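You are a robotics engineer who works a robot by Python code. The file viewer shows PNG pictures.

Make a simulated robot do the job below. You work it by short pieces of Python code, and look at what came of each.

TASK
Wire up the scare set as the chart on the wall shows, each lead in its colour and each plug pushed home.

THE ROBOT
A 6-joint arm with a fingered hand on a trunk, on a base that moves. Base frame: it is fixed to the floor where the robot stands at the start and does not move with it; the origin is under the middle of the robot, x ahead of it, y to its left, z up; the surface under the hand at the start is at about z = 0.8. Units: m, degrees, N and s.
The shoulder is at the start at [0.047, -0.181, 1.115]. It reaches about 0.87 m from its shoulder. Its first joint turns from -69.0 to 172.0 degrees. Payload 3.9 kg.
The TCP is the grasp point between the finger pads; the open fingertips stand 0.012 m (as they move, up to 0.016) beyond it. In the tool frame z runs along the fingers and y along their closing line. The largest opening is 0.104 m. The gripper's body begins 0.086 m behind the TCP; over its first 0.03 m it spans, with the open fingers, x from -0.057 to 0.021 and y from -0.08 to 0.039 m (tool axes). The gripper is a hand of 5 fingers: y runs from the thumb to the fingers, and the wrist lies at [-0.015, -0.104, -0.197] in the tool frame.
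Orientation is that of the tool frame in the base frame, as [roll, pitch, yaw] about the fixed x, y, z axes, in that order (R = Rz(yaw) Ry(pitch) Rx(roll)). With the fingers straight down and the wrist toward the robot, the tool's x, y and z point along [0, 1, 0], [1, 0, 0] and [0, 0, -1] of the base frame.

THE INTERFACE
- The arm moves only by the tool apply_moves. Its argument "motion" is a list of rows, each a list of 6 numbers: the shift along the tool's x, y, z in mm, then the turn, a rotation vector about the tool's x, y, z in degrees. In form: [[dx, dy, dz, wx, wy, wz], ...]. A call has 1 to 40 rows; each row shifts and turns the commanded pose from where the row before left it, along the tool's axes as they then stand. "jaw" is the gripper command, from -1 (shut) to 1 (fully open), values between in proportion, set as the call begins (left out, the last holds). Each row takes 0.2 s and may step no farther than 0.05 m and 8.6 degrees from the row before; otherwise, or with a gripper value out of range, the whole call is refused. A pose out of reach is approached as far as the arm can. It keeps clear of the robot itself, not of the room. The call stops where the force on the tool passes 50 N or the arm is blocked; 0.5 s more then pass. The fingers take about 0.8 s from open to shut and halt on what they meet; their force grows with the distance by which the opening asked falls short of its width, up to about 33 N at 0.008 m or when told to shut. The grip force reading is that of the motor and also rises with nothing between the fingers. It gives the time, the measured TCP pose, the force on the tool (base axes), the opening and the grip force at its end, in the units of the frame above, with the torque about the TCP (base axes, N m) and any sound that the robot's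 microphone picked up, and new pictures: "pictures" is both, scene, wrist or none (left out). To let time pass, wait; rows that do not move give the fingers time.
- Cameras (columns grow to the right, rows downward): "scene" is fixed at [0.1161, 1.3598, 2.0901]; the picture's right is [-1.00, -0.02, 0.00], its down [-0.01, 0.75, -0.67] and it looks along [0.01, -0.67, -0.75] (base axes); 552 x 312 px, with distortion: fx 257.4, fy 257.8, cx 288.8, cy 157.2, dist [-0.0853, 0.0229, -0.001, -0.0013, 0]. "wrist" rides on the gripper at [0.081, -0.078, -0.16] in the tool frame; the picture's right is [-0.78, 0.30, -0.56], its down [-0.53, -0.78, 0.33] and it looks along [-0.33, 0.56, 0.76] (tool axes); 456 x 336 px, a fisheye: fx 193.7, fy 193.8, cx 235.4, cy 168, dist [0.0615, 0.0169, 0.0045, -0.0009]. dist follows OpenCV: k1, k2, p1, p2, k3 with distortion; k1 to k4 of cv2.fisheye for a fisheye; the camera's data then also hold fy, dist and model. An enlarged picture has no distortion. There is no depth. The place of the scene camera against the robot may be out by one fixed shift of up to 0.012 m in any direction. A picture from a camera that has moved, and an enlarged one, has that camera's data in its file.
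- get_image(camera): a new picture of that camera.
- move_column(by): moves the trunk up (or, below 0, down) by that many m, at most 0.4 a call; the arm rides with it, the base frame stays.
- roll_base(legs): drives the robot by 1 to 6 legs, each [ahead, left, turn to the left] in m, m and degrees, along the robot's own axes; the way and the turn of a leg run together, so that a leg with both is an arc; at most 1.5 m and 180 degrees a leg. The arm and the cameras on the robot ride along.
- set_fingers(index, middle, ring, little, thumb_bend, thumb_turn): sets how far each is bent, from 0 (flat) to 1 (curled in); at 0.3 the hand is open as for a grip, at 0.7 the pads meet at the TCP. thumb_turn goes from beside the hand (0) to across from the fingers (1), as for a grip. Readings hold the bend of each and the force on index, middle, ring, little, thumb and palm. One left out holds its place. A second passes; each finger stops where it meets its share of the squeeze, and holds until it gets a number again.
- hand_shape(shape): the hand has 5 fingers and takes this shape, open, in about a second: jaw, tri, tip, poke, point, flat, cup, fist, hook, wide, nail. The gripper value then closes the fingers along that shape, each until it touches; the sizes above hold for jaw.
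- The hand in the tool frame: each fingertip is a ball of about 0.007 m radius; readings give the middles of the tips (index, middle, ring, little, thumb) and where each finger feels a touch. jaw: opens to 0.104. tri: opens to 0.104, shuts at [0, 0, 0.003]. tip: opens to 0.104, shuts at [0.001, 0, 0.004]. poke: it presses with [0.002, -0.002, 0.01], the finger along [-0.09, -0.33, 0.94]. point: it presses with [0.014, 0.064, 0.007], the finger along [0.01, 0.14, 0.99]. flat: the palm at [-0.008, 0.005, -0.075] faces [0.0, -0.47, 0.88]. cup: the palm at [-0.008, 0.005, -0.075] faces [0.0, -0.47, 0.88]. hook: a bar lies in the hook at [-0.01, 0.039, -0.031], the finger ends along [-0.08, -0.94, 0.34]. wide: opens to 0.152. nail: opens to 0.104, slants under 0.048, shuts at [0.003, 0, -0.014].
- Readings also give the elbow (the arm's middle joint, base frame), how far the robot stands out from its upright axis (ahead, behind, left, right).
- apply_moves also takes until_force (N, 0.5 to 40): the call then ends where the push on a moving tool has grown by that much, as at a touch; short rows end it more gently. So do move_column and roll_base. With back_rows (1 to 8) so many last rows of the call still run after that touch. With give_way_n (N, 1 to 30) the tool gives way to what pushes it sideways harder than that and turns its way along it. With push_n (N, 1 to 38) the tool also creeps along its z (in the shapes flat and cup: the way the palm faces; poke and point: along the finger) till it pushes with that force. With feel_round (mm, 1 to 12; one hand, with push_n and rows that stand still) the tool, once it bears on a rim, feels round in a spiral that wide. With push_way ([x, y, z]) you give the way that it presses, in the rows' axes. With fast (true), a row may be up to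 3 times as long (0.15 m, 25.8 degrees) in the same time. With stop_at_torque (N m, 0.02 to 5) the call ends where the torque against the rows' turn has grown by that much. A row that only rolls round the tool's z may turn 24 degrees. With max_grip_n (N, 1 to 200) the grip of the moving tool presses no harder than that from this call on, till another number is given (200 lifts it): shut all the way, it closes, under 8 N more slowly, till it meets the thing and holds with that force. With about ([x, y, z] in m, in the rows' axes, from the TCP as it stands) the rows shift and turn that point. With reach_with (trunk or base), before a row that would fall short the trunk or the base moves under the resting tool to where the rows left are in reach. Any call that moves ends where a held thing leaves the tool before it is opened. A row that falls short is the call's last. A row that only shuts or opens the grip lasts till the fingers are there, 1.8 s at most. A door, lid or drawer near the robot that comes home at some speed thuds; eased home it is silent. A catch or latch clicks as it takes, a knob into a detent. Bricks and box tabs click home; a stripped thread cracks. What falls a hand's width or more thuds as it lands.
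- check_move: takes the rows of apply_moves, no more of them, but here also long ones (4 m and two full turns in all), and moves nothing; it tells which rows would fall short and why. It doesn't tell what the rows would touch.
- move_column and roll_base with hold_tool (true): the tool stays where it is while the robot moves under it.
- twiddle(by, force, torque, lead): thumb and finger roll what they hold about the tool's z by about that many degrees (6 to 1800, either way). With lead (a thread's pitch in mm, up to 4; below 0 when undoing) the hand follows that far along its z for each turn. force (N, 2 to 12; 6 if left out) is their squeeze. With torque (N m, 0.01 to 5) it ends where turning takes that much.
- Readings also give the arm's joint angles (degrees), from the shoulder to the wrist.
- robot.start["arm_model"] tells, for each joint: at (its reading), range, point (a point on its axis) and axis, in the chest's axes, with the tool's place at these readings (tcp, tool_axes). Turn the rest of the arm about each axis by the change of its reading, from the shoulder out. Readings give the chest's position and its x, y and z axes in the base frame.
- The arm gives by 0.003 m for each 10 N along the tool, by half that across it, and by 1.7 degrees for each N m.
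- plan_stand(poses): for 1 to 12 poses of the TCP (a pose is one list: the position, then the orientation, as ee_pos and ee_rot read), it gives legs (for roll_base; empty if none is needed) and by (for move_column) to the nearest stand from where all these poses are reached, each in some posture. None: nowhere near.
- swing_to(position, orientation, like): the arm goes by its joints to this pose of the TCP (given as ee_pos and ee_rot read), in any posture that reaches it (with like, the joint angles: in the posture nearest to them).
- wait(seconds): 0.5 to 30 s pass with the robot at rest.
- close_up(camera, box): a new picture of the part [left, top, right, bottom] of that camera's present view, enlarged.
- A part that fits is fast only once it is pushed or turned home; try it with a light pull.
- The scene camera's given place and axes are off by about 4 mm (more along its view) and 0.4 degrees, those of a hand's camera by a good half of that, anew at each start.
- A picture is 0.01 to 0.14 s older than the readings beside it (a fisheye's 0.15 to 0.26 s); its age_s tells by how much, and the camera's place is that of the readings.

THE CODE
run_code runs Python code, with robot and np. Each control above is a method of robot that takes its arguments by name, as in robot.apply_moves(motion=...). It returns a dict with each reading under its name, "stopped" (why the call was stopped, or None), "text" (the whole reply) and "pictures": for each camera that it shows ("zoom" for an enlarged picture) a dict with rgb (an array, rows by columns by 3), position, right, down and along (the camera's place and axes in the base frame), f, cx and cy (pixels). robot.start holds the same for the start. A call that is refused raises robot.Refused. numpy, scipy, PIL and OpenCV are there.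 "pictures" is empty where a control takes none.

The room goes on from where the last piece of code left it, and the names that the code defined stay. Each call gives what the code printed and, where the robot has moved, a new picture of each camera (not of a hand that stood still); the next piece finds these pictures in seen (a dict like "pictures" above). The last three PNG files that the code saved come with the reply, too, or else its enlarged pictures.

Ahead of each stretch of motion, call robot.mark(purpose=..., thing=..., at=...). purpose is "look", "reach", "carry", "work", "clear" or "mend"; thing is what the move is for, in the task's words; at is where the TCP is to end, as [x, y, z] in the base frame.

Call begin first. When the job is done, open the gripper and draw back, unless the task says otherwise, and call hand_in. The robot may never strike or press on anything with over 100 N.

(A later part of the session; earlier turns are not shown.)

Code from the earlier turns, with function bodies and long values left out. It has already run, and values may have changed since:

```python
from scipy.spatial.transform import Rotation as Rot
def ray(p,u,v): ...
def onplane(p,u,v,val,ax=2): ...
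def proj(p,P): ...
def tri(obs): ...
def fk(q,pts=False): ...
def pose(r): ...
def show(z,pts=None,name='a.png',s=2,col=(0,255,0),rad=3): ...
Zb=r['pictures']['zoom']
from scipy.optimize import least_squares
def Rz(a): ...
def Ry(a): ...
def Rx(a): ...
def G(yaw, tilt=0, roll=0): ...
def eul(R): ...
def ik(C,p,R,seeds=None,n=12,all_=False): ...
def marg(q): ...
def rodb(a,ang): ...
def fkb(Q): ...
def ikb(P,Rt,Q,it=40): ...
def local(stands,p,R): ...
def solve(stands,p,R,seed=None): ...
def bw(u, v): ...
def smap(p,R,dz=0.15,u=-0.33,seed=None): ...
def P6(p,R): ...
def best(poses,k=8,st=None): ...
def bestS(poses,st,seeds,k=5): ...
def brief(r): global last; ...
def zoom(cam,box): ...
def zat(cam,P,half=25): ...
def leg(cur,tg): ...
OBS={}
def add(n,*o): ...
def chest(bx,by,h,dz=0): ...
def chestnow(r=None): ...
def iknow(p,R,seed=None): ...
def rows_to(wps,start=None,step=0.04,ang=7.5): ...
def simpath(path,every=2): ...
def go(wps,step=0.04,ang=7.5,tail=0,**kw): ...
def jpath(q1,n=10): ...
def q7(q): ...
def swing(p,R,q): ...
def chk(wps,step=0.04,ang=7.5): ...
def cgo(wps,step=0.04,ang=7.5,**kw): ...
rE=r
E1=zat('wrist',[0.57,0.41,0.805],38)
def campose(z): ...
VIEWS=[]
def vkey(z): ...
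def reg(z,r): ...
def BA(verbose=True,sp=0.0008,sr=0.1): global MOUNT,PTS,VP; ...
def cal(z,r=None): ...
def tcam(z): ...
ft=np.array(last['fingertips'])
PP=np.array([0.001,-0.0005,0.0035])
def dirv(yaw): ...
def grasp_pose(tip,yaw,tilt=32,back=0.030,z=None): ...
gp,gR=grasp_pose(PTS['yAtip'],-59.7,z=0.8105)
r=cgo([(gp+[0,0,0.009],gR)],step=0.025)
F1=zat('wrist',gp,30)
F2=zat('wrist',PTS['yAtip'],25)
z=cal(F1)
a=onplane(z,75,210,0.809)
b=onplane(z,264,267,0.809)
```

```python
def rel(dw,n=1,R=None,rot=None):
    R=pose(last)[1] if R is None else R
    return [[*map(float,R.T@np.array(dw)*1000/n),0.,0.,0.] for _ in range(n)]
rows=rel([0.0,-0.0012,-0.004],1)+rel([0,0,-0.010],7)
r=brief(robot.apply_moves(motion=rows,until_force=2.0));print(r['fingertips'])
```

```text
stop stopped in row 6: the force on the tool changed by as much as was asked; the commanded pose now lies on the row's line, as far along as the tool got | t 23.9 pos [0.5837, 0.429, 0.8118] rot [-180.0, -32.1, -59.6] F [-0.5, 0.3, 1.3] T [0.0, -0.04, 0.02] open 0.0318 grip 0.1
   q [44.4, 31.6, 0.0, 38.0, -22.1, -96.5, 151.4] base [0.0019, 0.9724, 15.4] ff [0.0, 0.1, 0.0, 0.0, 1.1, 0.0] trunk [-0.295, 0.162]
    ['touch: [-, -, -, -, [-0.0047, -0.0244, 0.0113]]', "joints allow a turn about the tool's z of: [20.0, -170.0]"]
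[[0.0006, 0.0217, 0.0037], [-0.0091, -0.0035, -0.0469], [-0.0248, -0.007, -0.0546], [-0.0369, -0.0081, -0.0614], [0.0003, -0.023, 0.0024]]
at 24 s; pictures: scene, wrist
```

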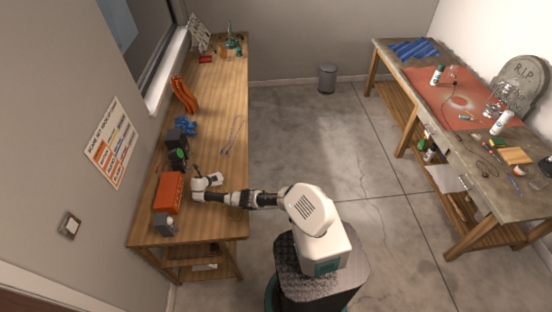

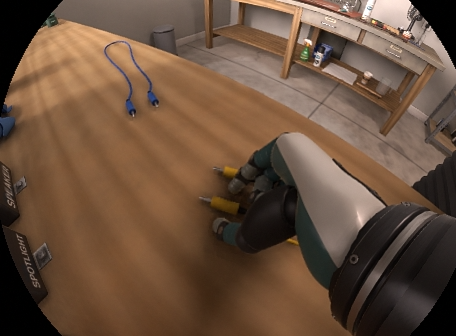

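```python
robot.mark(purpose='reach',thing='yellow lead plug',at=[0.5837,0.429,0.812])
r=brief(robot.apply_moves(motion=[[0]*6],jaw=-1));print(r['fingertips'],r['bend'])
G1=zat('wrist',np.array(r['ee_pos'])+0.01*dirv(-59.7),30);rG=r
```

```text
stop None | t 25.8 pos [0.5842, 0.4292, 0.8152] rot [180.0, -32.4, -59.6] F [0.4, 0.0, 7.3] T [-0.02, 0.01, 0.02] open 0.0048 grip 30.8
   q [44.7, 31.7, 0.0, 37.9, -22.4, -96.6, 151.4] base [0.0019, 0.9724, 15.3] ff [23.6, 0.0, 0.0, 0.1, 23.5, 0.0] trunk [-0.295, 0.162]
    ['mean force: [0.36, 0.07, 2.49]', 'touch: [[-0.0018, 0.0041, 0.0083], -, -, -, [-0.0027, -0.0048, 0.0066]]', "joints allow a turn about the tool's z of: [20.0, -170.0]"]
[[0.0031, 0.004, 0.0035], [-0.0093, -0.0039, -0.0535], [-0.0247, -0.0079, -0.0617], [-0.0362, -0.0071, -0.0658], [0.003, -0.0046, 0.002]] [0.71, 0.97, 0.99, 0.99, 0.68, 1.0]
at 26 s; pictures: scene, wrist, 079_zoom.png
```

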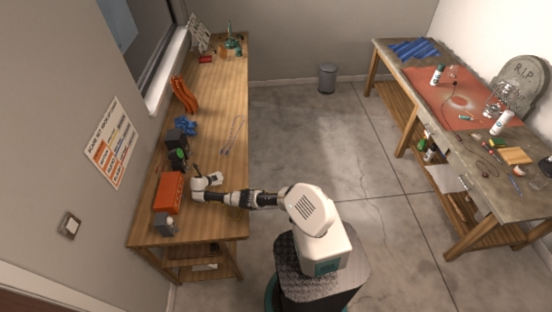

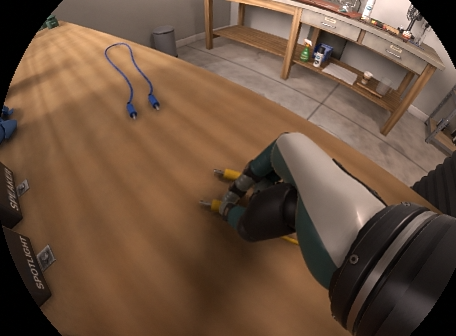

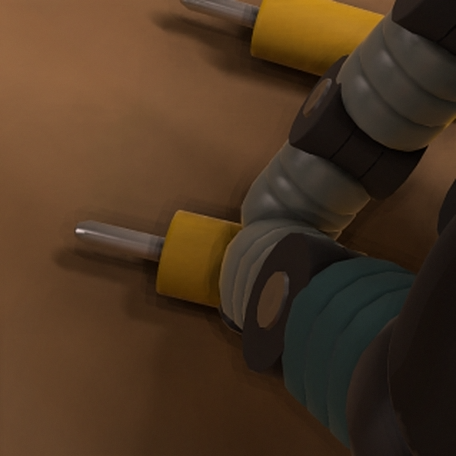

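```python
robot.mark(purpose='mend',thing='yellow lead plug',at=[0.584,0.429,0.84])
r=brief(robot.apply_moves(motion=rel([0,0,0.028],3),jaw=-0.4))
r=brief(robot.hand_shape(shape='nail'));print(r['fingertips'],r['bend'])
r=brief(robot.apply_moves(motion=rel([0,0,-0.008],4),jaw=-0.5));print(r['fingertips'],r['bend'])
H1=zat('wrist',[0.589,0.42,0.807],33);rH=r
```

```text
stop None | t 26.9 pos [0.5846, 0.428, 0.8418] rot [179.9, -32.0, -59.6] F [-0.4, -0.3, -0.4] T [0.01, 0.02, -0.02] open 0.0293 grip 0.1
   q [44.1, 32.8, 0.0, 43.4, -21.6, -101.1, 148.7] base [0.0019, 0.9724, 15.4] ff [0.0, 0.0, 0.0, 0.0, 0.0, 0.0] trunk [-0.295, 0.162]
    ["joints allow a turn about the tool's z of: [30.0, -140.0]"]
stop None | t 27.9 pos [0.5847, 0.4279, 0.8418] rot [180.0, -32.0, -59.6] F [0.1, 0.4, -0.2] T [-0.02, 0.02, 0.02] open 0.0999 grip 0.0
   q [44.1, 32.8, 0.0, 43.4, -21.6, -101.0, 148.7] base [0.0019, 0.9724, 15.4] ff [0.0, 0.0, 0.0, 0.0, 0.0, 0.0] trunk [-0.295, 0.162]
[[-0.0008, 0.0537, 0.0041], [-0.0098, -0.0046, -0.0469], [-0.0257, -0.0078, -0.0554], [-0.037, -0.0078, -0.0621], [-0.0004, -0.0592, 0.0024]] [0.32, 0.93, 0.95, 0.96, 0.3, 0.97]
stop None | t 29.2 pos [0.5852, 0.4289, 0.8328] rot [180.0, -32.0, -59.6] F [0.7, 0.3, -0.2] T [-0.03, -0.02, -0.01] open 0.0308 grip 0.6
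   q [44.5, 32.3, 0.0, 41.4, -21.9, -99.6, 149.6] base [0.0019, 0.9724, 15.4] ff [0.0, 0.0, 0.0, 0.1, 0.1, 0.0] trunk [-0.295, 0.162]
    ["joints allow a turn about the tool's z of: [30.0, -160.0]"]
[[0.0014, 0.0212, -0.0144], [-0.0098, -0.0046, -0.0469], [-0.0257, -0.0078, -0.0554], [-0.037, -0.0078, -0.0621], [0.0021, -0.0249, -0.0152]] [0.71, 0.93, 0.95, 0.96, 0.47, 1.0]
at 29 s; pictures: scene, wrist, 085_zoom.png
```

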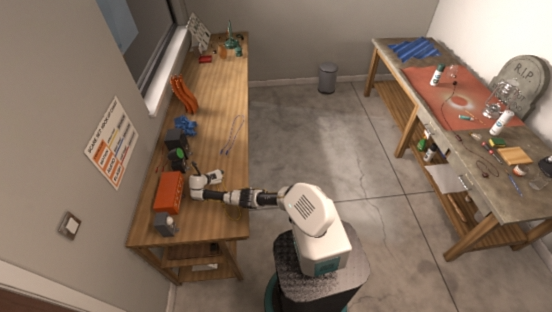

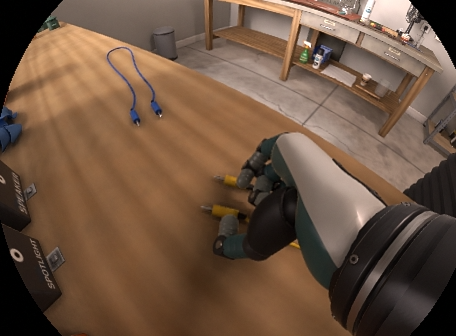

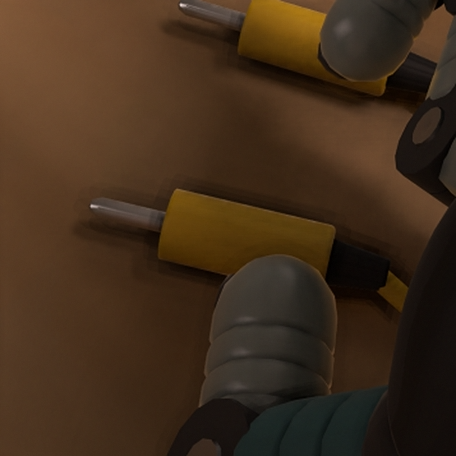

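```python
H2=zoom('wrist',[215,135,305,225])
S2=zoom('scene',[190,162,230,192])
print('mid DIP',onplane(tcam(H1),428,125,-0.001,0),onplane(tcam(E1),387,137,-0.001,0),onplane(tcam(F1),378,150,-0.001,0))
z=cal(H1)
a=onplane(z,168,223,0.809);b=onplane(z,329,258,0.809);t=onplane(z,97,206,0.809)
print(t,a,b,np.linalg.norm(a-b),np.degrees(np.arctan2(*(t-b)[[1,0]])))
```

```text
mid DIP [-0.001   0.0051 -0.0313] [-0.001   0.0052 -0.0306] [-0.001   0.0049 -0.0307]
[0.6031 0.4023 0.809 ] [0.5958 0.4127 0.809 ] [0.5793 0.4354 0.809 ] 0.028083532437032113 -54.20773103356448
at 29 s; pictures: 087_zoom.png, 088_zoom.png
```

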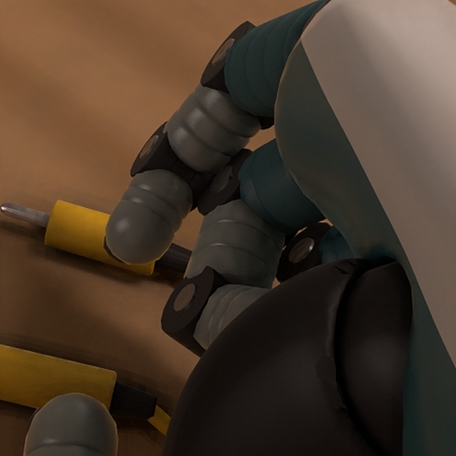

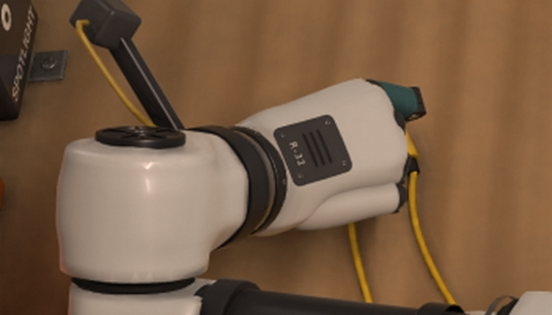

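```python
FT=[(E1,285,92,rE['fingertips'][0]),(H2,138,231,rH['fingertips'][0]),(H1,273,317,rH['fingertips'][4]),(Zb,115,212,robot.start['fingertips'][0]),(Zb,208,286,robot.start['fingertips'][1]),(Zb,320,336,robot.start['fingertips'][2])]
for z,u,v,t in FT:
    o,d=ray(tcam(z),u,v);w=np.array(t)-o;print((w-d*(w@d))*1000, w@d)
for z,pa,pb,L in [(H1,(210,317),(336,317),0.16),(H2,(106,240),(170,240),0.19)]:
    print(np.arccos(ray(tcam(z),*pa)[1]@ray(tcam(z),*pb)[1])*L)
show(tcam(G1),rG['fingertips'],'a.png',2,rad=6)
show(tcam(H2),rH['fingertips'],'b.png',2,rad=6)
```

```text
[-1.5656 -1.0947 -0.0883] 0.20963821214246028
[-2.3907 -1.8114 -0.0274] 0.19504235362002845
[-1.6162 -1.6559 -0.2448] 0.17522279182074232
[-1.9802 -1.2327  0.1456] 0.22649219529454623
[-2.1934 -1.4317 -0.0167] 0.23512729880896346
[-1.6299 -2.1751  0.7786] 0.23869103196225025
0.015349794010661553
0.012995212338699933
at 29 s; pictures: a.png, b.png
```

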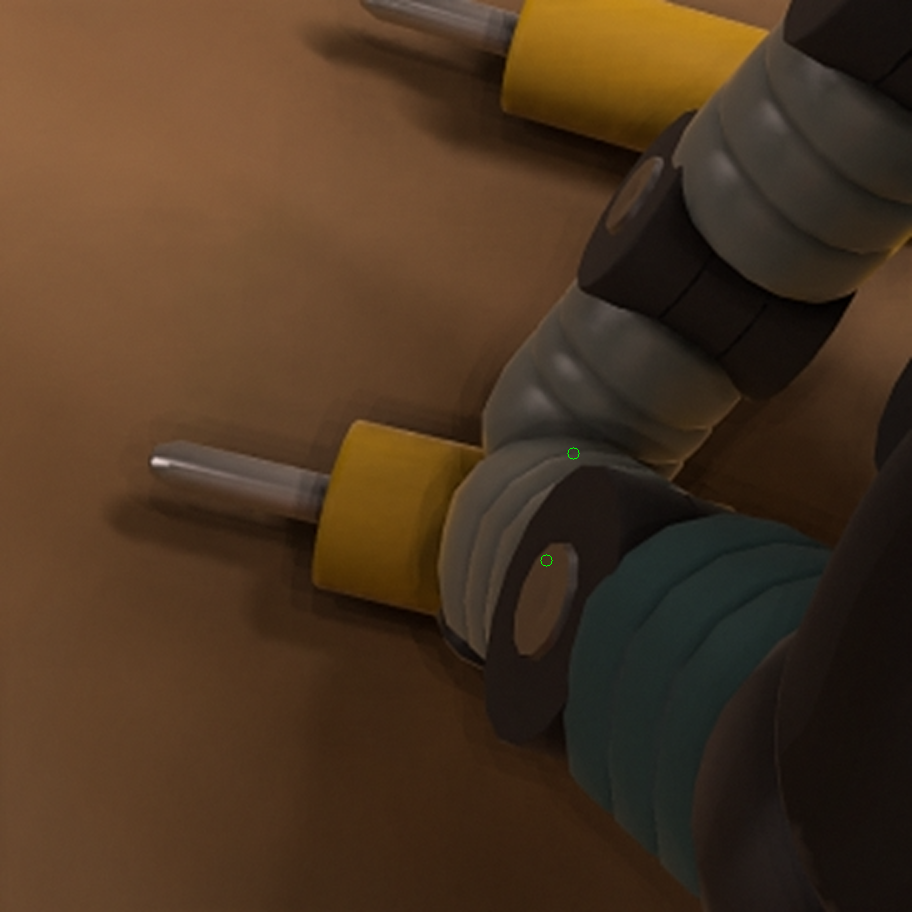

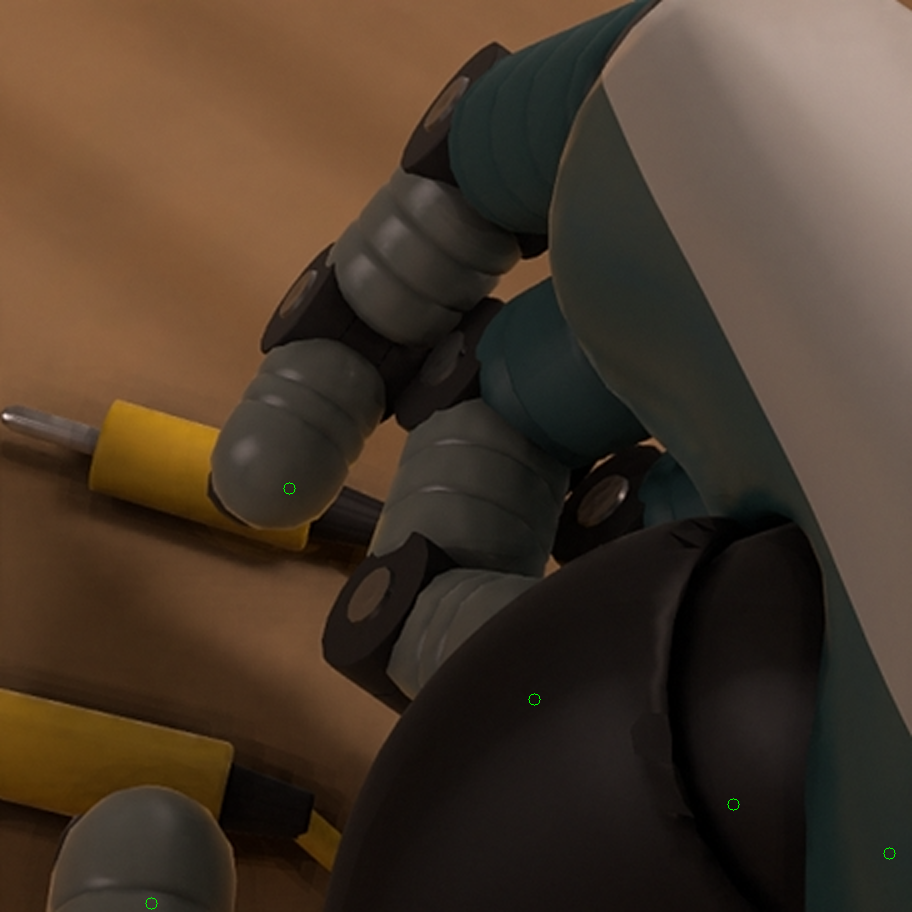

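```python
src=None
def BA(verbose=True,sp=0.0008,sr=0.1):
    global MOUNT,PTS,VP
    vi={v[0]:i for i,v in enumerate(VIEWS)};nv=len(VIEWS)
    names=[n for n,o in OBS.items() if len({vkey(a[0]) for a in o if vkey(a[0]) in vi})>1]
    cs=[];Ms=[]
    for k,z,r in VIEWS:
        p,R=pose(r);c,M=campose(z);cs.append(R.T@(c-p));Ms.append(R.T@M)
    c0=np.mean(cs,0);M0=Rot.from_matrix(np.array(Ms)).mean().as_matrix()
    TP=[]
    for k,z,r in VIEWS:
        p,R=pose(r);c,M=campose(z)
        Rm=Rot.from_matrix(np.array([R,M@M0.T])).mean().as_matrix()
        TP.append((0.5*(p+c-Rm@c0),Rm))
    def cd(z,u,v):
        d=np.array([(u-z['cx'])/z['f'],(v-z['cy'])/z['f'],1.]);return d/np.linalg.norm(d)
    ob=[(j,vi[vkey(z)],cd(z,u,v)) for j,n in enumerate(names) for z,u,v in OBS[n] if vkey(z) in vi]
    oj=np.array([o[0] for o in ob]);ov=np.array([o[1] for o in ob]);od=np.array([o[2] for o in ob])
    fd=np.array([cd(z,u,v) for z,u,v,t in FT]);fx=np.array([t for z,u,v,t in FT])
    X0=np.array([tri(OBS[n])[0] for n in names])
    tp=np.array([t[0] for t in TP]);tR=np.array([t[1] for t in TP])
    def unpack(x):
        c=c0+x[:3]*1e-3;M=Rot.from_rotvec(np.radians(x[3:6])).as_matrix()@M0
        dv=x[6:6+6*nv].reshape(nv,6);p=tp+dv[:,:3]*1e-3;R=Rot.from_rotvec(np.radians(dv[:,3:])).as_matrix()@tR
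        return c,M,p,R,X0+x[6+6*nv:].reshape(-1,3)*1e-3,dv
    def res(x):
        c,M,p,R,X,dv=unpack(x)
        o=p+R@c;d=np.einsum('nij,nj->ni',(R@M)[ov],od);w=X[oj]-o[ov];L=np.linalg.norm(w,axis=1,keepdims=True)
        e=np.cross(d,w)/np.sqrt(0.0002**2+(L*0.0008)**2)
        ef=np.cross(fd@M.T,fx-c)/0.0008
        return np.r_[e.ravel(),ef.ravel(),x[:3]/2.5,x[3:6]/0.3,(dv[:,:3]/(sp*1e3)).ravel(),(dv[:,3:]/sr).ravel()]
    s=least_squares(res,np.zeros(6+6*nv+3*len(names)),loss='soft_l1',f_scale=2)
    c,M,p,R,X,dv=unpack(s.x);cov=np.linalg.inv(s.jac.T@s.jac);sd=np.sqrt(np.diag(cov))
    MOUNT=(c,M,c0,M0);PTS=dict(zip(names,X));VP={VIEWS[i][0]:(p[i],R[i]) for i in range(nv)}
    e=np.linalg.norm(s.fun[:3*len(ob)].reshape(-1,3),axis=1)
    print('mount',s.x[:6].round(2),'+-',sd[:6].round(2),'rms',np.sqrt((e**2).mean()).round(2),'worst',[(names[oj[i]],int(ov[i]),float(e[i].round(1))) for i in np.argsort(-e)[:3]])
    if verbose:
        for j,n in enumerate(names):
            if verbose is True or n in verbose: print(n,X[j],sd[6+6*nv+3*j:9+6*nv+3*j].round(1))
reg(H1,rH);add('yBtip',(H1,186,8))
H3=zat('wrist',[0.575,0.2,0.805],25)
BA()
z=cal(H1);zp=PTS['yBtip'][2]
a=onplane(z,168,223,zp);b=onplane(z,329,258,zp);t=onplane(z,97,206,zp);print(t,a,b,np.degrees(np.arctan2(*(t-b)[[1,0]])))
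PN=np.array([0.002,-0.0015,-0.0145])
def grasp_pose(tip,yaw,tilt=20,back=0.0295,z=None):
    R=G(yaw,tilt);c=np.array(tip)-back*dirv(yaw)
    if z is not None: c[2]=z
    return c-R@PN,R
gp,gR=grasp_pose(t,-54.3,z=0.808);print(gp);print(iknow(gp,gR)[:2]);print(chk([(gp,gR)]))
```

```text
mount [-2.35  0.47 -0.72 -0.25  0.18 -0.19] +- [0.62 0.67 0.85 0.1  0.07 0.08] rms 0.84 worst [('spottab', 4, 2.1), ('spottab', 5, 2.0), ('yAtip', 1, 1.9)]
spk [0.814  0.2175 0.8518] [0.8 0.9 1.3]
spot [0.797  0.3463 0.852 ] [0.7 0.8 1.3]
spktab [0.8025 0.2158 0.8049] [0.8 0.9 1.3]
spottab [0.785  0.3446 0.8051] [0.7 0.8 1.3]
sens [0.739  0.7779 0.8524] [1.1 0.7 1.6]
senstab [0.7272 0.7762 0.8068] [1.1 0.7 1.7]
STEP [0.7567 0.6492 0.8515] [0.9 0.7 1.4]
MOTION [0.7627 0.6042 0.8515] [0.8 0.7 1.4]
AUDIO [0.7688 0.5597 0.8514] [0.8 0.8 1.3]
FLASH [0.7748 0.515  0.8513] [0.8 0.8 1.3]
STEADY [0.781  0.4698 0.8513] [0.8 0.7 1.3]
yAtip [0.5998 0.4017 0.8068] [0.5 0.7 1.2]
yBtip [0.5655 0.3815 0.8064] [0.5 0.7 1.1]
yAtail [0.574  0.4454 0.8067] [0.6 0.7 1.3]
yBtail [0.54   0.425  0.8063] [0.5 0.7 1.1]
bAtip [0.5995 0.2272 0.8082] [0.6 0.9 1.2]
bBtip [0.5608 0.2324 0.808 ] [0.6 0.9 1.2]
bAtail [0.5922 0.178  0.8084] [0.6 0.9 1.2]
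bBtail [0.5533 0.1824 0.807 ] [0.8 1.  1.6]
ctlTL [0.753  0.6818 0.8904] [1.  0.7 1.4]
ctlBL [0.7537 0.6819 0.8041] [1.  0.7 1.6]
ctltab [0.7571 0.5583 0.8057] [0.8 0.7 1.4]
[0.6024 0.4028 0.8064] [0.5952 0.4132 0.8064] [0.5786 0.4359 0.8064] -54.213710732900644
[0.5858 0.4234 0.7937]
(array([ 59.,  33.,  13., -21., -85., 141.]), np.float64(0.0))
True
at 29 s; pictures: scene, wrist, 090_zoom.png
```

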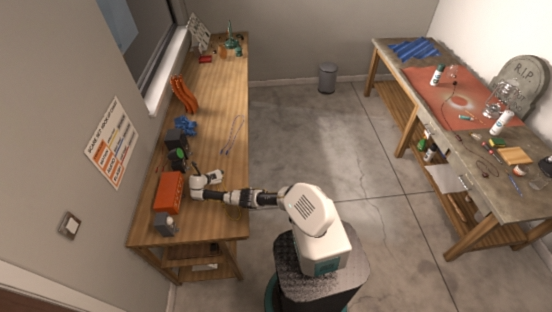

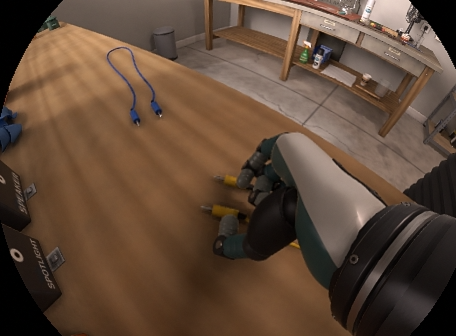

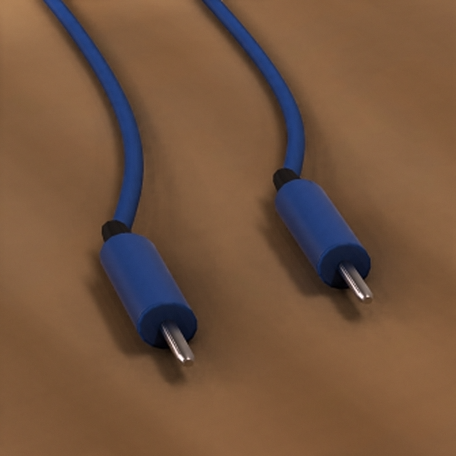

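```python
bx,by,bh=last['robot x, y, heading']
def ins_pose(jack,gap,tilt=20,roll=0,yaw=7.6,back=0.0295):
    R=G(yaw,tilt,roll);c=np.array(jack)-(back+0.0015+gap)*dirv(yaw);return c-R@PN,R
gB=grasp_pose(PTS['yBtip'],-59.7,z=0.808)
for dz in (0.07,0.05,0.03,0.0):
    print(dz)
    for n,(p_,R_) in [('A',(gp,gR)),('Aup',(gp+[0,0,0.06],gR)),('mid',(np.array([0.63,0.6,0.86]),G(-15,20))),('sens',ins_pose(PTS['sens'],0.04)),('sensin',ins_pose(PTS['sens'],-0.014)),('B',gB),('Bup',(gB[0]+[0,0,0.04],gB[1])),('mot',ins_pose(PTS['MOTION'],0.03))]:
        Q,m=solve([(bx,by,bh,dz)],p_,R_,np.array([40,30,60,-15,-90,130.]));print('  ',n,Q[0].round(0),m.round(0))
```

```text
0.07
   A [ 62.  33.   7. -23. -81. 142.] [-1.]
   Aup [ 53.  35.  33. -17. -99. 135.] [16.]
   mid [  35.   23.   75.  -22. -102.  110.] [13.]
   sens [ 38.   4.  71. -35. -90.  98.] [25.]
   sensin [ 49.   4.  52. -36. -83. 102.] [27.]
   B [ 49.  36.  26. -14. -93. 142.] [22.]
   Bup [  46.   38.   38.  -11. -102.  139.] [13.]
   mot [ 41.  24.  60. -17. -78.  94.] [37.]
0.05
   A [ 54.  34.  27. -17. -93. 138.] [22.]
   Aup [  52.   37.   40.  -16. -104.  133.] [11.]
   mid [  36.   24.   78.  -22. -105.  108.] [10.]
   sens [ 39.   4.  75. -35. -93.  96.] [22.]
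   sensin [ 49.   4.  57. -35. -86. 100.] [27.]
   B [  46.   38.   37.  -11. -100.  141.] [15.]
   Bup [  45.   40.   44.   -9. -106.  138.] [9.]
   mot [ 41.  25.  64. -15. -82.  92.] [33.]
0.03
   A [ 51.  36.  36. -15. -99. 136.] [16.]
   Aup [  51.   38.   45.  -14. -108.  131.] [7.]
   mid [  38.   25.   81.  -21. -109.  107.] [6.]
   sens [ 41.   4.  79. -35. -96.  93.] [19.]
   sensin [ 50.   5.  61. -35. -89.  97.] [26.]
   B [  44.   40.   44.   -8. -105.  139.] [10.]
   Bup [  44.   42.   50.   -8. -110.  137.] [5.]
   mot [ 42.  26.  69. -14. -86.  91.] [29.]
0.0
   A [  49.   38.   46.  -12. -106.  134.] [9.]
   Aup [  52.   41.   52.  -13. -113.  129.] [2.]
   mid [  41.   26.   85.  -20. -113.  104.] [2.]
   sens [  44.    5.   83.  -35. -101.   90.] [14.]
   sensin [ 53.   5.  66. -35. -94.  94.] [21.]
   B [  43.   43.   52.   -5. -111.  138.] [4.]
   Bup [  44.   45.   56.   -5. -115.  136.] [-1.]
   mot [ 44.  28.  74. -13. -91.  89.] [24.]
at 29 s; pictures: none, as the robot has not moved
```

```python
robot.mark(purpose='reach',thing='yellow lead plug',at=gp.tolist())
r=brief(robot.move_column(by=-0.018))
r=cgo([(gp+[0,0,0.008],gR)],step=0.015,ang=5,jaw=-0.6,tail=2);print(r['fingertips'],r['bend'])
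I1=zat('wrist',[0.592,0.417,0.807],33);rI=r
```

```text
stop None | t 30.2 pos [0.585, 0.4288, 0.8161] rot [180.0, -32.0, -59.6] F [-0.1, -0.4, -0.7] T [0.02, 0.0, 0.0] open 0.0255 grip 0.1
   q [43.5, 33.0, 0.0, 44.5, -20.7, -100.9, 149.2] base [0.0019, 0.9724, 15.4] ff [0.0, 0.1, 0.0, 0.0, 0.1, 0.1] trunk [-0.277, 0.18]
stop None | t 31.3 pos [0.5867, 0.4227, 0.8013] rot [-180.0, -20.0, -54.2] F [1.3, -0.2, 2.3] T [-0.04, 0.08, 0.0] open 0.0204 grip 0.0
   q [50.0, 34.6, 0.0, 34.3, -16.0, -97.3, 137.4] base [0.0019, 0.9724, 15.4] ff [2.9, 0.0, 0.0, 0.0, 0.0, 0.1] trunk [-0.277, 0.18]
    ['mean force: [0.3, 0.12, 1.21]', 'touch: [[-0.0018, 0.036, -0.015], -, -, -, -]', "joints allow a turn about the tool's z of: [10.0, -150.0]"]
   err mm [ 0.9 -0.7 -0.4] deg [-0.  -0.   0.1]
[[0.0021, 0.0165, -0.0135], [-0.0098, -0.0046, -0.0469], [-0.0251, -0.0078, -0.0557], [-0.0364, -0.0082, -0.0611], [0.0023, -0.0183, -0.0148]] [0.72, 0.93, 0.95, 0.96, 0.5, 1.0]
at 31 s; pictures: scene, wrist, 097_zoom.png
```

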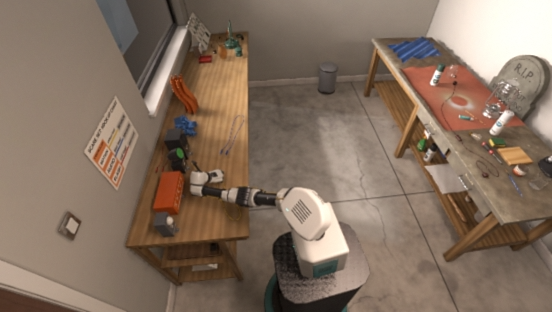

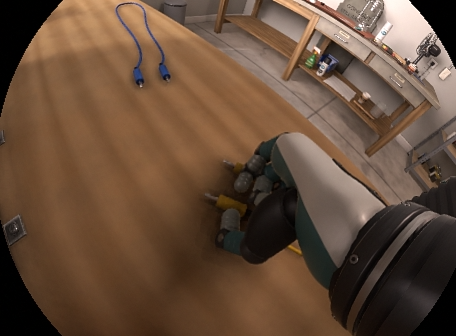

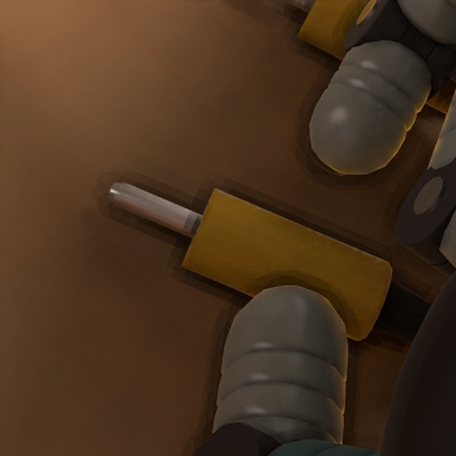

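```python
I2=zoom('wrist',[205,140,285,220]);I3=zoom('wrist',[195,190,275,270])
z=cal(I1);p,R=z['position']-pose(last)[1]@MOUNT[0],pose(last)[1];print(p)
a=onplane(z,195,225,zp);b=onplane(z,378,299,zp);t=onplane(z,119,194,zp);print(t,a,b,np.degrees(np.arctan2(*(t-b)[[1,0]])))
print('tool',R.T@(t-p),R.T@(a-p),R.T@(b-p))
print('B tool',R.T@(PTS['yBtip']-p),R.T@(PTS['yBtail']-p))
```

```text
[0.5846 0.4237 0.8007]
[0.6025 0.4045 0.8064] [0.5956 0.4141 0.8064] [0.5787 0.4372 0.8064] -53.94668288118137
tool [ 0.0264 -0.0033  0.0036] [ 0.0153 -0.0033 -0.0005] [-0.0116 -0.0031 -0.0103]
B tool [0.0236 0.0402 0.0026] [-0.0236  0.0355 -0.0145]
at 31 s; pictures: 099_zoom.png, 100_zoom.png
```

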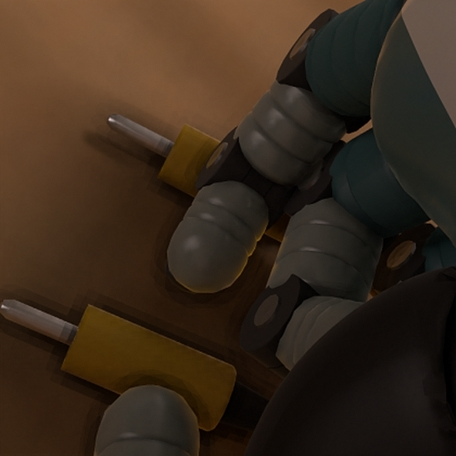

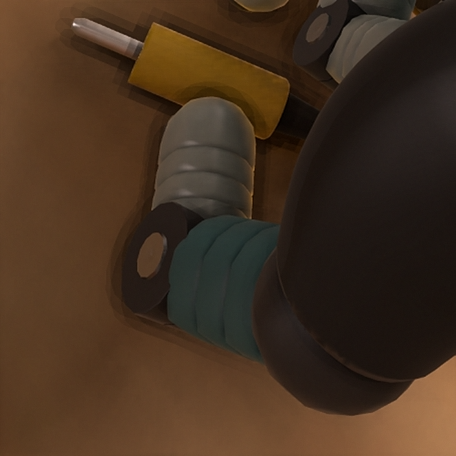

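```python
R=pose(last)[1]
rows=rel(R@[0,-0.007,0]+np.array([0,0,0.001]),2)
r=brief(robot.apply_moves(motion=rows))
r=brief(robot.apply_moves(motion=rel([0,0,-0.012],8),until_force=3.0));print(r['fingertips'])
I4=zat('wrist',[0.585,0.412,0.807],38)
```

```text
stop None | t 32.9 pos [0.5896, 0.4287, 0.8017] rot [-179.8, -20.2, -54.4] F [-0.2, 0.0, -0.1] T [0.03, 0.01, 0.0] open 0.0205 grip 0.1
   q [51.0, 34.1, 0.0, 33.4, -16.7, -97.3, 137.7] base [0.0019, 0.9724, 15.4] ff [0.0, 0.1, 0.0, 0.0, 0.0, 0.1] trunk [-0.277, 0.18]
    ["joints allow a turn about the tool's z of: [10.0, -150.0]"]
stop stopped in row 8: the force on the tool changed by as much as was asked; the commanded pose now lies on the row's line, as far along as the tool got | t 35.1 pos [0.5907, 0.4283, 0.7941] rot [-179.8, -20.2, -54.4] F [-0.3, -0.6, 1.3] T [-0.02, 0.01, -0.04] open 0.0211 grip 0.0
   q [51.6, 33.6, 0.0, 30.9, -17.1, -95.4, 138.5] base [0.0019, 0.9724, 15.3] ff [0.7, 0.0, 0.0, 0.0, 0.6, 0.1] trunk [-0.276, 0.181]
    ['touch: [[-0.0032, 0.0208, -0.0085], -, -, -, [-0.002, -0.0205, -0.0086]]', "joints allow a turn about the tool's z of: [10.0, -150.0]"]
[[0.0027, 0.0179, -0.0146], [-0.0098, -0.0046, -0.0469], [-0.0251, -0.0078, -0.0557], [-0.0364, -0.0082, -0.0611], [0.0027, -0.0198, -0.016]]
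at 35 s; pictures: scene, wrist, 104_zoom.png
```

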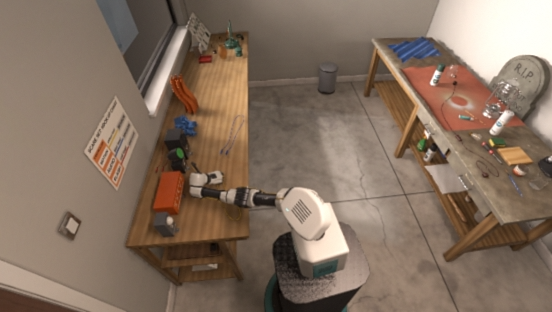

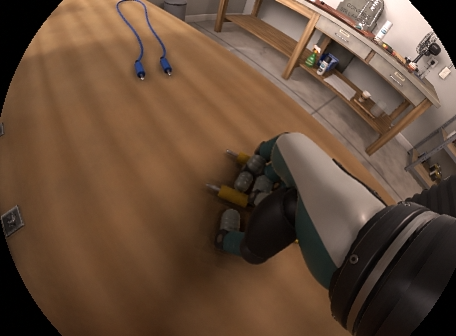

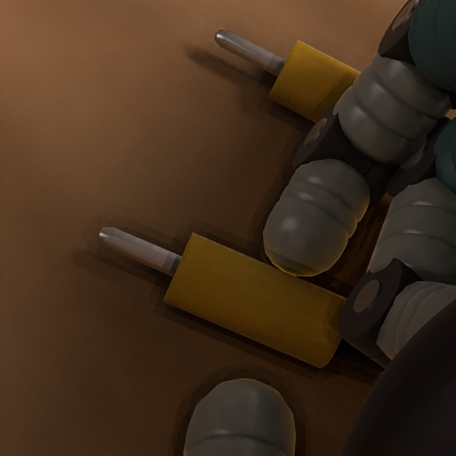

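```python
R=pose(last)[1];dn=(R.T@np.array([0,0,-1.])).tolist()
r=brief(robot.apply_moves(motion=[[0]*6]*2,jaw=-1,max_grip_n=5,push_n=3,push_way=dn));print(r['fingertips'],r['bend'])
I5=zat('wrist',[0.590,0.42,0.807],33)
```

```text
stop None | t 36.7 pos [0.5896, 0.4271, 0.7924] rot [-179.9, -20.2, -54.3] F [0.1, -0.9, 2.7] T [0.02, -0.02, 0.02] open 0.0081 grip 4.7
   q [51.6, 33.6, 0.0, 30.8, -17.2, -95.3, 138.5] base [0.0019, 0.9724, 15.3] ff [5.6, 0.0, 0.0, 0.1, 4.3, 0.0] trunk [-0.276, 0.181]
    ['mean force: [-0.61, -0.34, 2.24]', 'touch: [[0.0019, 0.007, -0.012], -, -, -, [0.002, -0.0071, -0.0146]]', "joints allow a turn about the tool's z of: [10.0, -150.0]"]
[[0.0038, 0.0102, -0.0147], [-0.0085, -0.0037, -0.0523], [-0.0249, -0.0076, -0.0614], [-0.0361, -0.0076, -0.0671], [0.003, -0.0133, -0.0167]] [0.75, 0.97, 0.99, 1.0, 0.5, 1.0]
at 37 s; pictures: scene, wrist, 108_zoom.png
```

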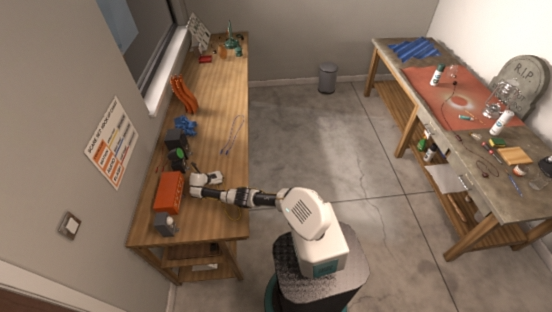

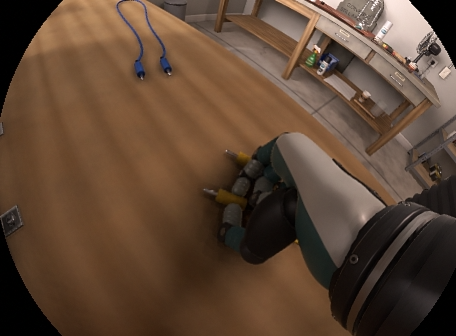

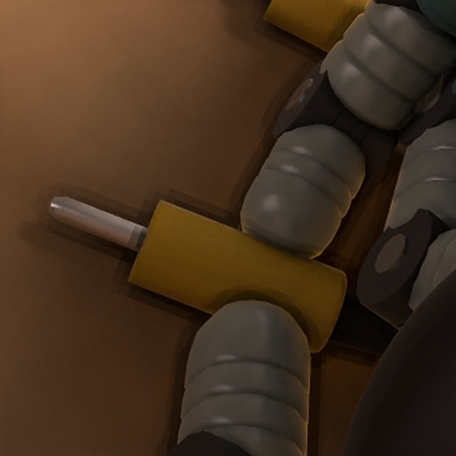

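```python
r=brief(robot.apply_moves(motion=[[0]*6]*2,jaw=-1,max_grip_n=12));print(r['fingertips'],r['bend'])
I6=zat('wrist',[0.590,0.42,0.807],33)
if r['opening']>0.005:
    robot.mark(purpose='carry',thing='yellow lead plug',at=[0.59,0.428,0.825])
    r=brief(robot.apply_moves(motion=rel([0,0,0.032],4)));print(r['fingertips'],r['bend'])
    I7=zat('wrist',[0.590,0.42,0.839],33)
```

```text
stop None | t 37.5 pos [0.5898, 0.4274, 0.7925] rot [-179.8, -20.2, -54.4] F [-0.5, -1.1, 2.7] T [0.0, 0.01, -0.03] open 0.0061 grip 11.7
   q [51.6, 33.5, 0.0, 30.8, -17.1, -95.3, 138.6] base [0.0019, 0.9724, 15.4] ff [10.8, 0.0, 0.1, 0.0, 10.5, 0.0] trunk [-0.276, 0.181]
    ['mean force: [-0.78, -0.26, 3.12]', 'touch: [[0.0049, 0.0034, -0.0135], -, -, -, [0.0043, -0.0072, -0.0125]]', "joints allow a turn about the tool's z of: [10.0, -150.0]"]
[[0.0047, 0.009, -0.0138], [-0.0082, -0.002, -0.0572], [-0.0246, -0.0047, -0.0657], [-0.0366, -0.0059, -0.0701], [0.003, -0.0121, -0.0156]] [0.75, 1.0, 1.0, 1.0, 0.5, 1.0]
stop None | t 38.7 pos [0.5897, 0.4287, 0.824] rot [-179.9, -20.1, -54.3] F [-1.3, -1.0, 0.1] T [0.01, -0.04, -0.02] open 0.0051 grip 5.5
   q [50.3, 34.9, 0.0, 38.3, -16.1, -101.3, 136.0] base [0.0019, 0.9724, 15.4] ff [4.9, 0.1, 0.1, 0.0, 4.7, 0.0] trunk [-0.276, 0.181]
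    ['touch: [[0.0028, 0.004, -0.0118], -, -, -, [0.0022, -0.0073, -0.012]]', "joints allow a turn about the tool's z of: [10.0, -120.0]"]
[[0.004, 0.0096, -0.0127], [-0.0082, -0.002, -0.0572], [-0.0246, -0.0047, -0.0657], [-0.0366, -0.0059, -0.0701], [0.0033, -0.0129, -0.0156]] [0.75, 1.0, 1.0, 1.0, 0.5, 1.0]
at 39 s; pictures: scene, wrist, 112_zoom.png, 115_zoom.png
```

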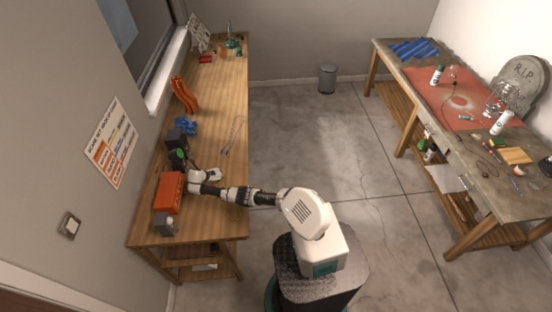

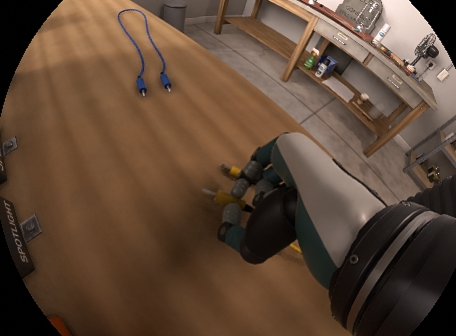

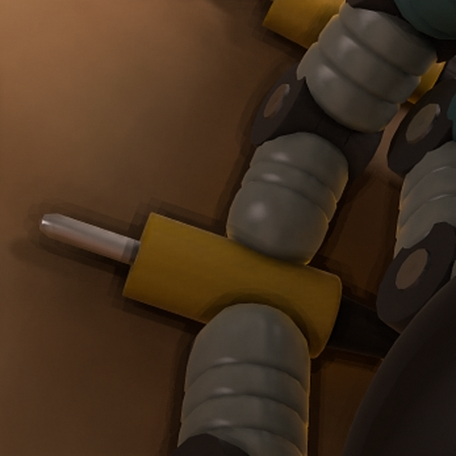

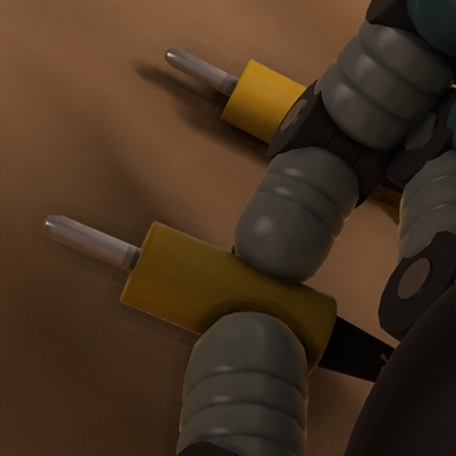

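```python
def plugfit(z,tip,edges,front=None,rear=None,r=0.0065):
    pass
for nm,z,tp,rr in [('I5',I5,(56,206),(335,312)),('I6',I6,(48,222),(328,317)),('I7',I7,(53,223),(324,334))]:
    t=onplane(tcam(z),*tp,-0.0017,1);b=onplane(tcam(z),*rr,-0.0017,1);d=t-b
    print(nm,t,b,np.linalg.norm(d),np.degrees(np.arctan2(d[2],d[0])))
I8=zat('wrist',[0.596,0.412,0.839],20)
S3=zat('scene',[0.596,0.40,0.845],23)
```

```text
I5 [ 0.0319 -0.0017 -0.0019] [-0.0059 -0.0017 -0.0185] 0.0412344409511667 23.764565532066516
I6 [ 0.0313 -0.0017  0.0018] [-0.005  -0.0017 -0.018 ] 0.04132740293463279 28.631445371052628
I7 [ 0.0317 -0.0017 -0.0007] [-0.0066 -0.0017 -0.0149] 0.04081795842822974 20.28266803594049
at 39 s; pictures: 118_zoom.png, 120_zoom.png
```

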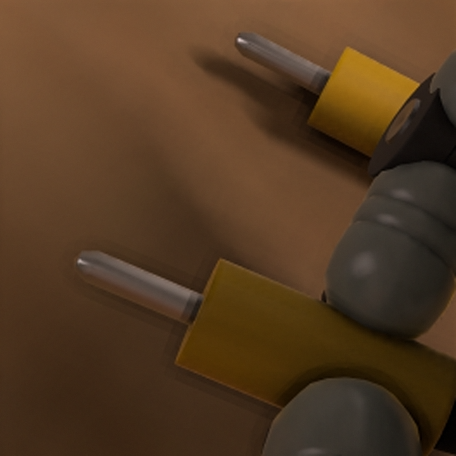

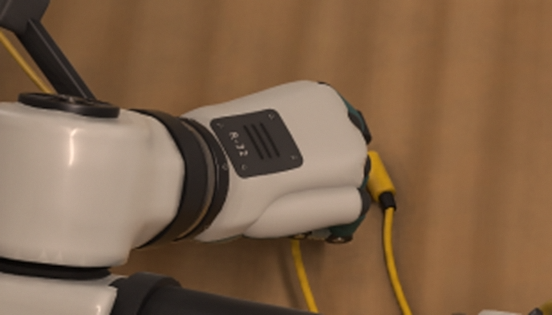

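```python
robot.mark(purpose='mend',thing='yellow lead plug',at=[0.606,0.44,0.791])
r=brief(robot.apply_moves(motion=rel([0.016,0.012,-0.024],3)))
r=brief(robot.apply_moves(motion=rel([0,0,-0.015],8),until_force=10));print(r['fingertips'])
I9=zat('wrist',np.array(r['ee_pos'])+[0.003,-0.006,0.013],33)
```

```text
stop None | t 40.0 pos [0.6047, 0.4402, 0.8] rot [-179.8, -20.2, -54.4] F [-0.6, 0.3, 0.2] T [0.0, -0.02, -0.01] open 0.0051 grip 5.4
   q [57.6, 31.8, 0.0, 23.3, -20.7, -93.0, 139.4] base [0.0019, 0.9724, 15.4] ff [4.9, 0.0, 0.0, 0.0, 4.8, 0.0] trunk [-0.276, 0.181]
    ['touch: [[0.0024, 0.0037, -0.0106], -, -, -, [0.0023, -0.0061, -0.0114]]', "joints allow a turn about the tool's z of: [0.0, -150.0]"]
stop stopped in row 8: the force on the tool changed by as much as was asked; the commanded pose now lies on the row's line, as far along as the tool got | t 42.1 pos [0.6083, 0.4386, 0.7944] rot [-179.8, -20.2, -54.4] F [-0.8, 1.2, 4.0] T [-0.02, 0.01, 0.01] open 0.0056 grip 12.1
   q [63.3, 31.3, 0.0, 12.3, -23.7, -87.2, 141.4] base [0.0019, 0.9723, 15.3] ff [11.7, 0.0, 0.0, 0.0, 11.5, 0.0] trunk [-0.276, 0.181]
    ['touch: [[0.0064, 0.0034, -0.0111], -, -, -, [0.005, -0.0072, -0.0123]]', "joints allow a turn about the tool's z of: [0.0, -160.0]"]
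[[0.0053, 0.0083, -0.0132], [-0.0081, -0.0022, -0.0587], [-0.0246, -0.0047, -0.0657], [-0.0366, -0.0059, -0.0701], [0.0028, -0.0123, -0.015]]
at 42 s; pictures: scene, wrist, 124_zoom.png
```

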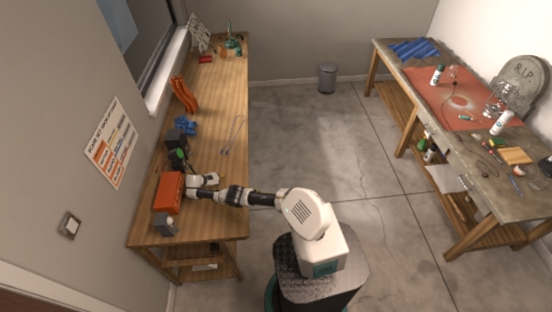

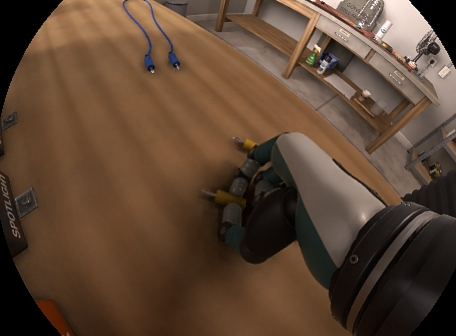

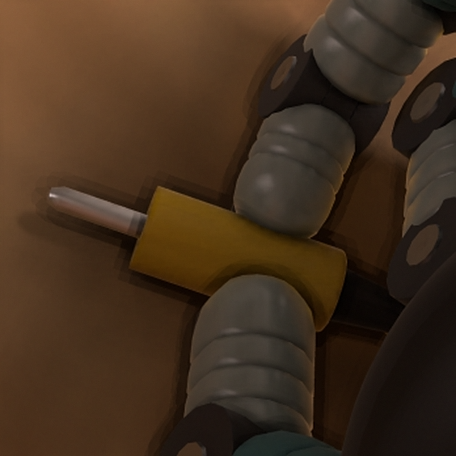

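```python
r=brief(robot.move_column(by=-0.02,hold_tool=True))
r=brief(robot.apply_moves(motion=[[0]*6]*4,jaw=-1,max_grip_n=3,push_n=10,push_way=dn));print(r['fingertips'])
r=brief(robot.apply_moves(motion=[[0]*6]*2,jaw=-1,max_grip_n=14));print(r['fingertips'])
I10=zat('wrist',np.array(r['ee_pos'])+[0.003,-0.006,0.013],33)
```

```text
stop None | t 43.4 pos [0.6069, 0.4386, 0.7934] rot [-179.8, -20.2, -54.4] F [-0.2, -0.3, 1.8] T [0.04, -0.03, 0.04] open 0.0055 grip 12.0
   q [56.3, 32.7, 0.0, 29.3, -19.3, -96.6, 137.8] base [0.0019, 0.9724, 15.3] ff [11.7, 0.0, 0.0, 0.0, 11.8, 0.0] trunk [-0.256, 0.201]
    ['touch: [[0.0033, 0.0039, -0.0125], -, -, -, [0.0035, -0.0064, -0.0118]]']
stop None | t 44.7 pos [0.6072, 0.4398, 0.7923] rot [-180.0, -20.4, -54.3] F [0.3, -0.8, 9.6] T [0.04, 0.03, -0.04] open 0.0068 grip 3.3
   q [56.9, 32.6, 0.0, 27.8, -19.8, -95.7, 138.3] base [0.0019, 0.9724, 15.4] ff [6.8, 0.0, 0.1, 0.1, 6.8, 0.1] trunk [-0.256, 0.201]
    ['mean force: [0.24, -0.74, 7.4]', 'touch: [[0.003, 0.0044, -0.013], -, -, -, [0.0031, -0.0078, -0.0131]]', "joints allow a turn about the tool's z of: [0.0, -150.0]"]
[[0.0042, 0.009, -0.0142], [-0.0081, -0.0034, -0.056], [-0.0247, -0.0061, -0.0626], [-0.0378, -0.0063, -0.0681], [0.0046, -0.0126, -0.016]]
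stop None | t 45.5 pos [0.6069, 0.4402, 0.792] rot [-180.0, -20.4, -54.4] F [0.0, 0.2, 9.1] T [0.04, -0.01, -0.04] open 0.0071 grip 14.0
   q [56.9, 32.5, 0.0, 27.7, -19.8, -95.8, 138.3] base [0.0019, 0.9724, 15.4] ff [16.5, 0.1, 0.0, 0.1, 15.0, 0.1] trunk [-0.256, 0.201]
    ['mean force: [-0.06, -0.32, 9.51]', 'touch: [[0.0054, 0.005, -0.0111], -, -, -, [0.0046, -0.0059, -0.0131]]', "joints allow a turn about the tool's z of: [0.0, -150.0]"]
[[0.0042, 0.009, -0.0142], [-0.008, -0.0027, -0.0565], [-0.0246, -0.0053, -0.0645], [-0.0365, -0.006, -0.0689], [0.004, -0.0125, -0.0165]]
at 46 s; pictures: scene, wrist, 130_zoom.png
```

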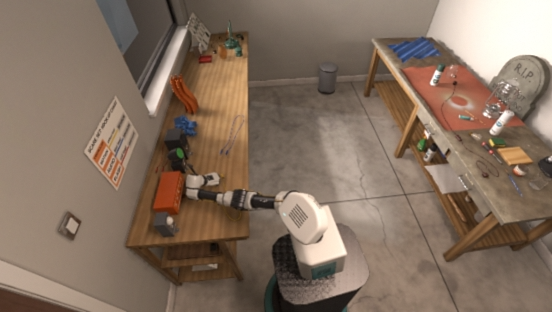

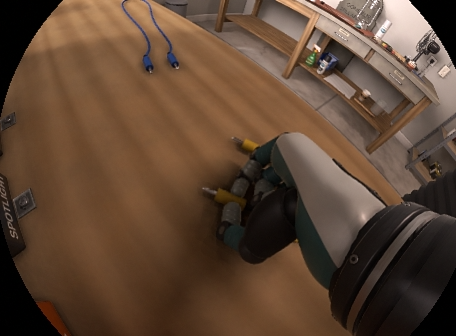

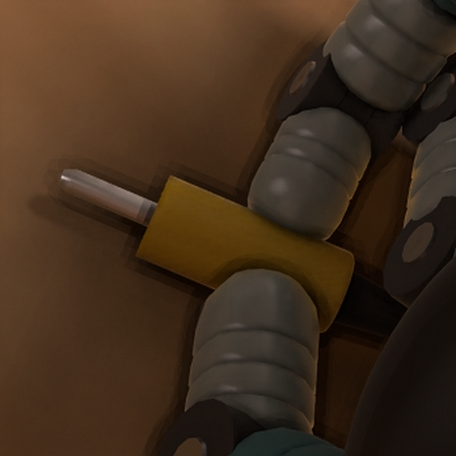

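```python
robot.mark(purpose='carry',thing='yellow lead plug',at=[0.607,0.44,0.83])
r=brief(robot.apply_moves(motion=rel([0,0,0.04],5)));print(r['fingertips'])
I11=zat('wrist',np.array(r['ee_pos'])+[0.003,-0.006,0.013],33)
```

```text
stop None | t 47.1 pos [0.606, 0.4397, 0.828] rot [-179.7, -20.1, -54.4] F [0.7, -0.8, -0.2] T [0.0, 0.0, 0.02] open 0.0054 grip 5.8
   q [55.0, 33.9, 0.0, 37.3, -18.6, -103.0, 134.9] base [0.0019, 0.9724, 15.4] ff [5.6, 0.0, 0.1, 0.0, 5.4, 0.1] trunk [-0.258, 0.199]
    ['touch: [[0.0025, 0.0037, -0.012], -, -, -, [0.0027, -0.0075, -0.0133]]', "joints allow a turn about the tool's z of: [10.0, -120.0]"]
[[0.0042, 0.009, -0.0142], [-0.0082, -0.0026, -0.059], [-0.0259, -0.0038, -0.0658], [-0.0374, -0.0051, -0.0708], [0.0029, -0.0122, -0.0152]]
at 47 s; pictures: scene, wrist, 134_zoom.png
```

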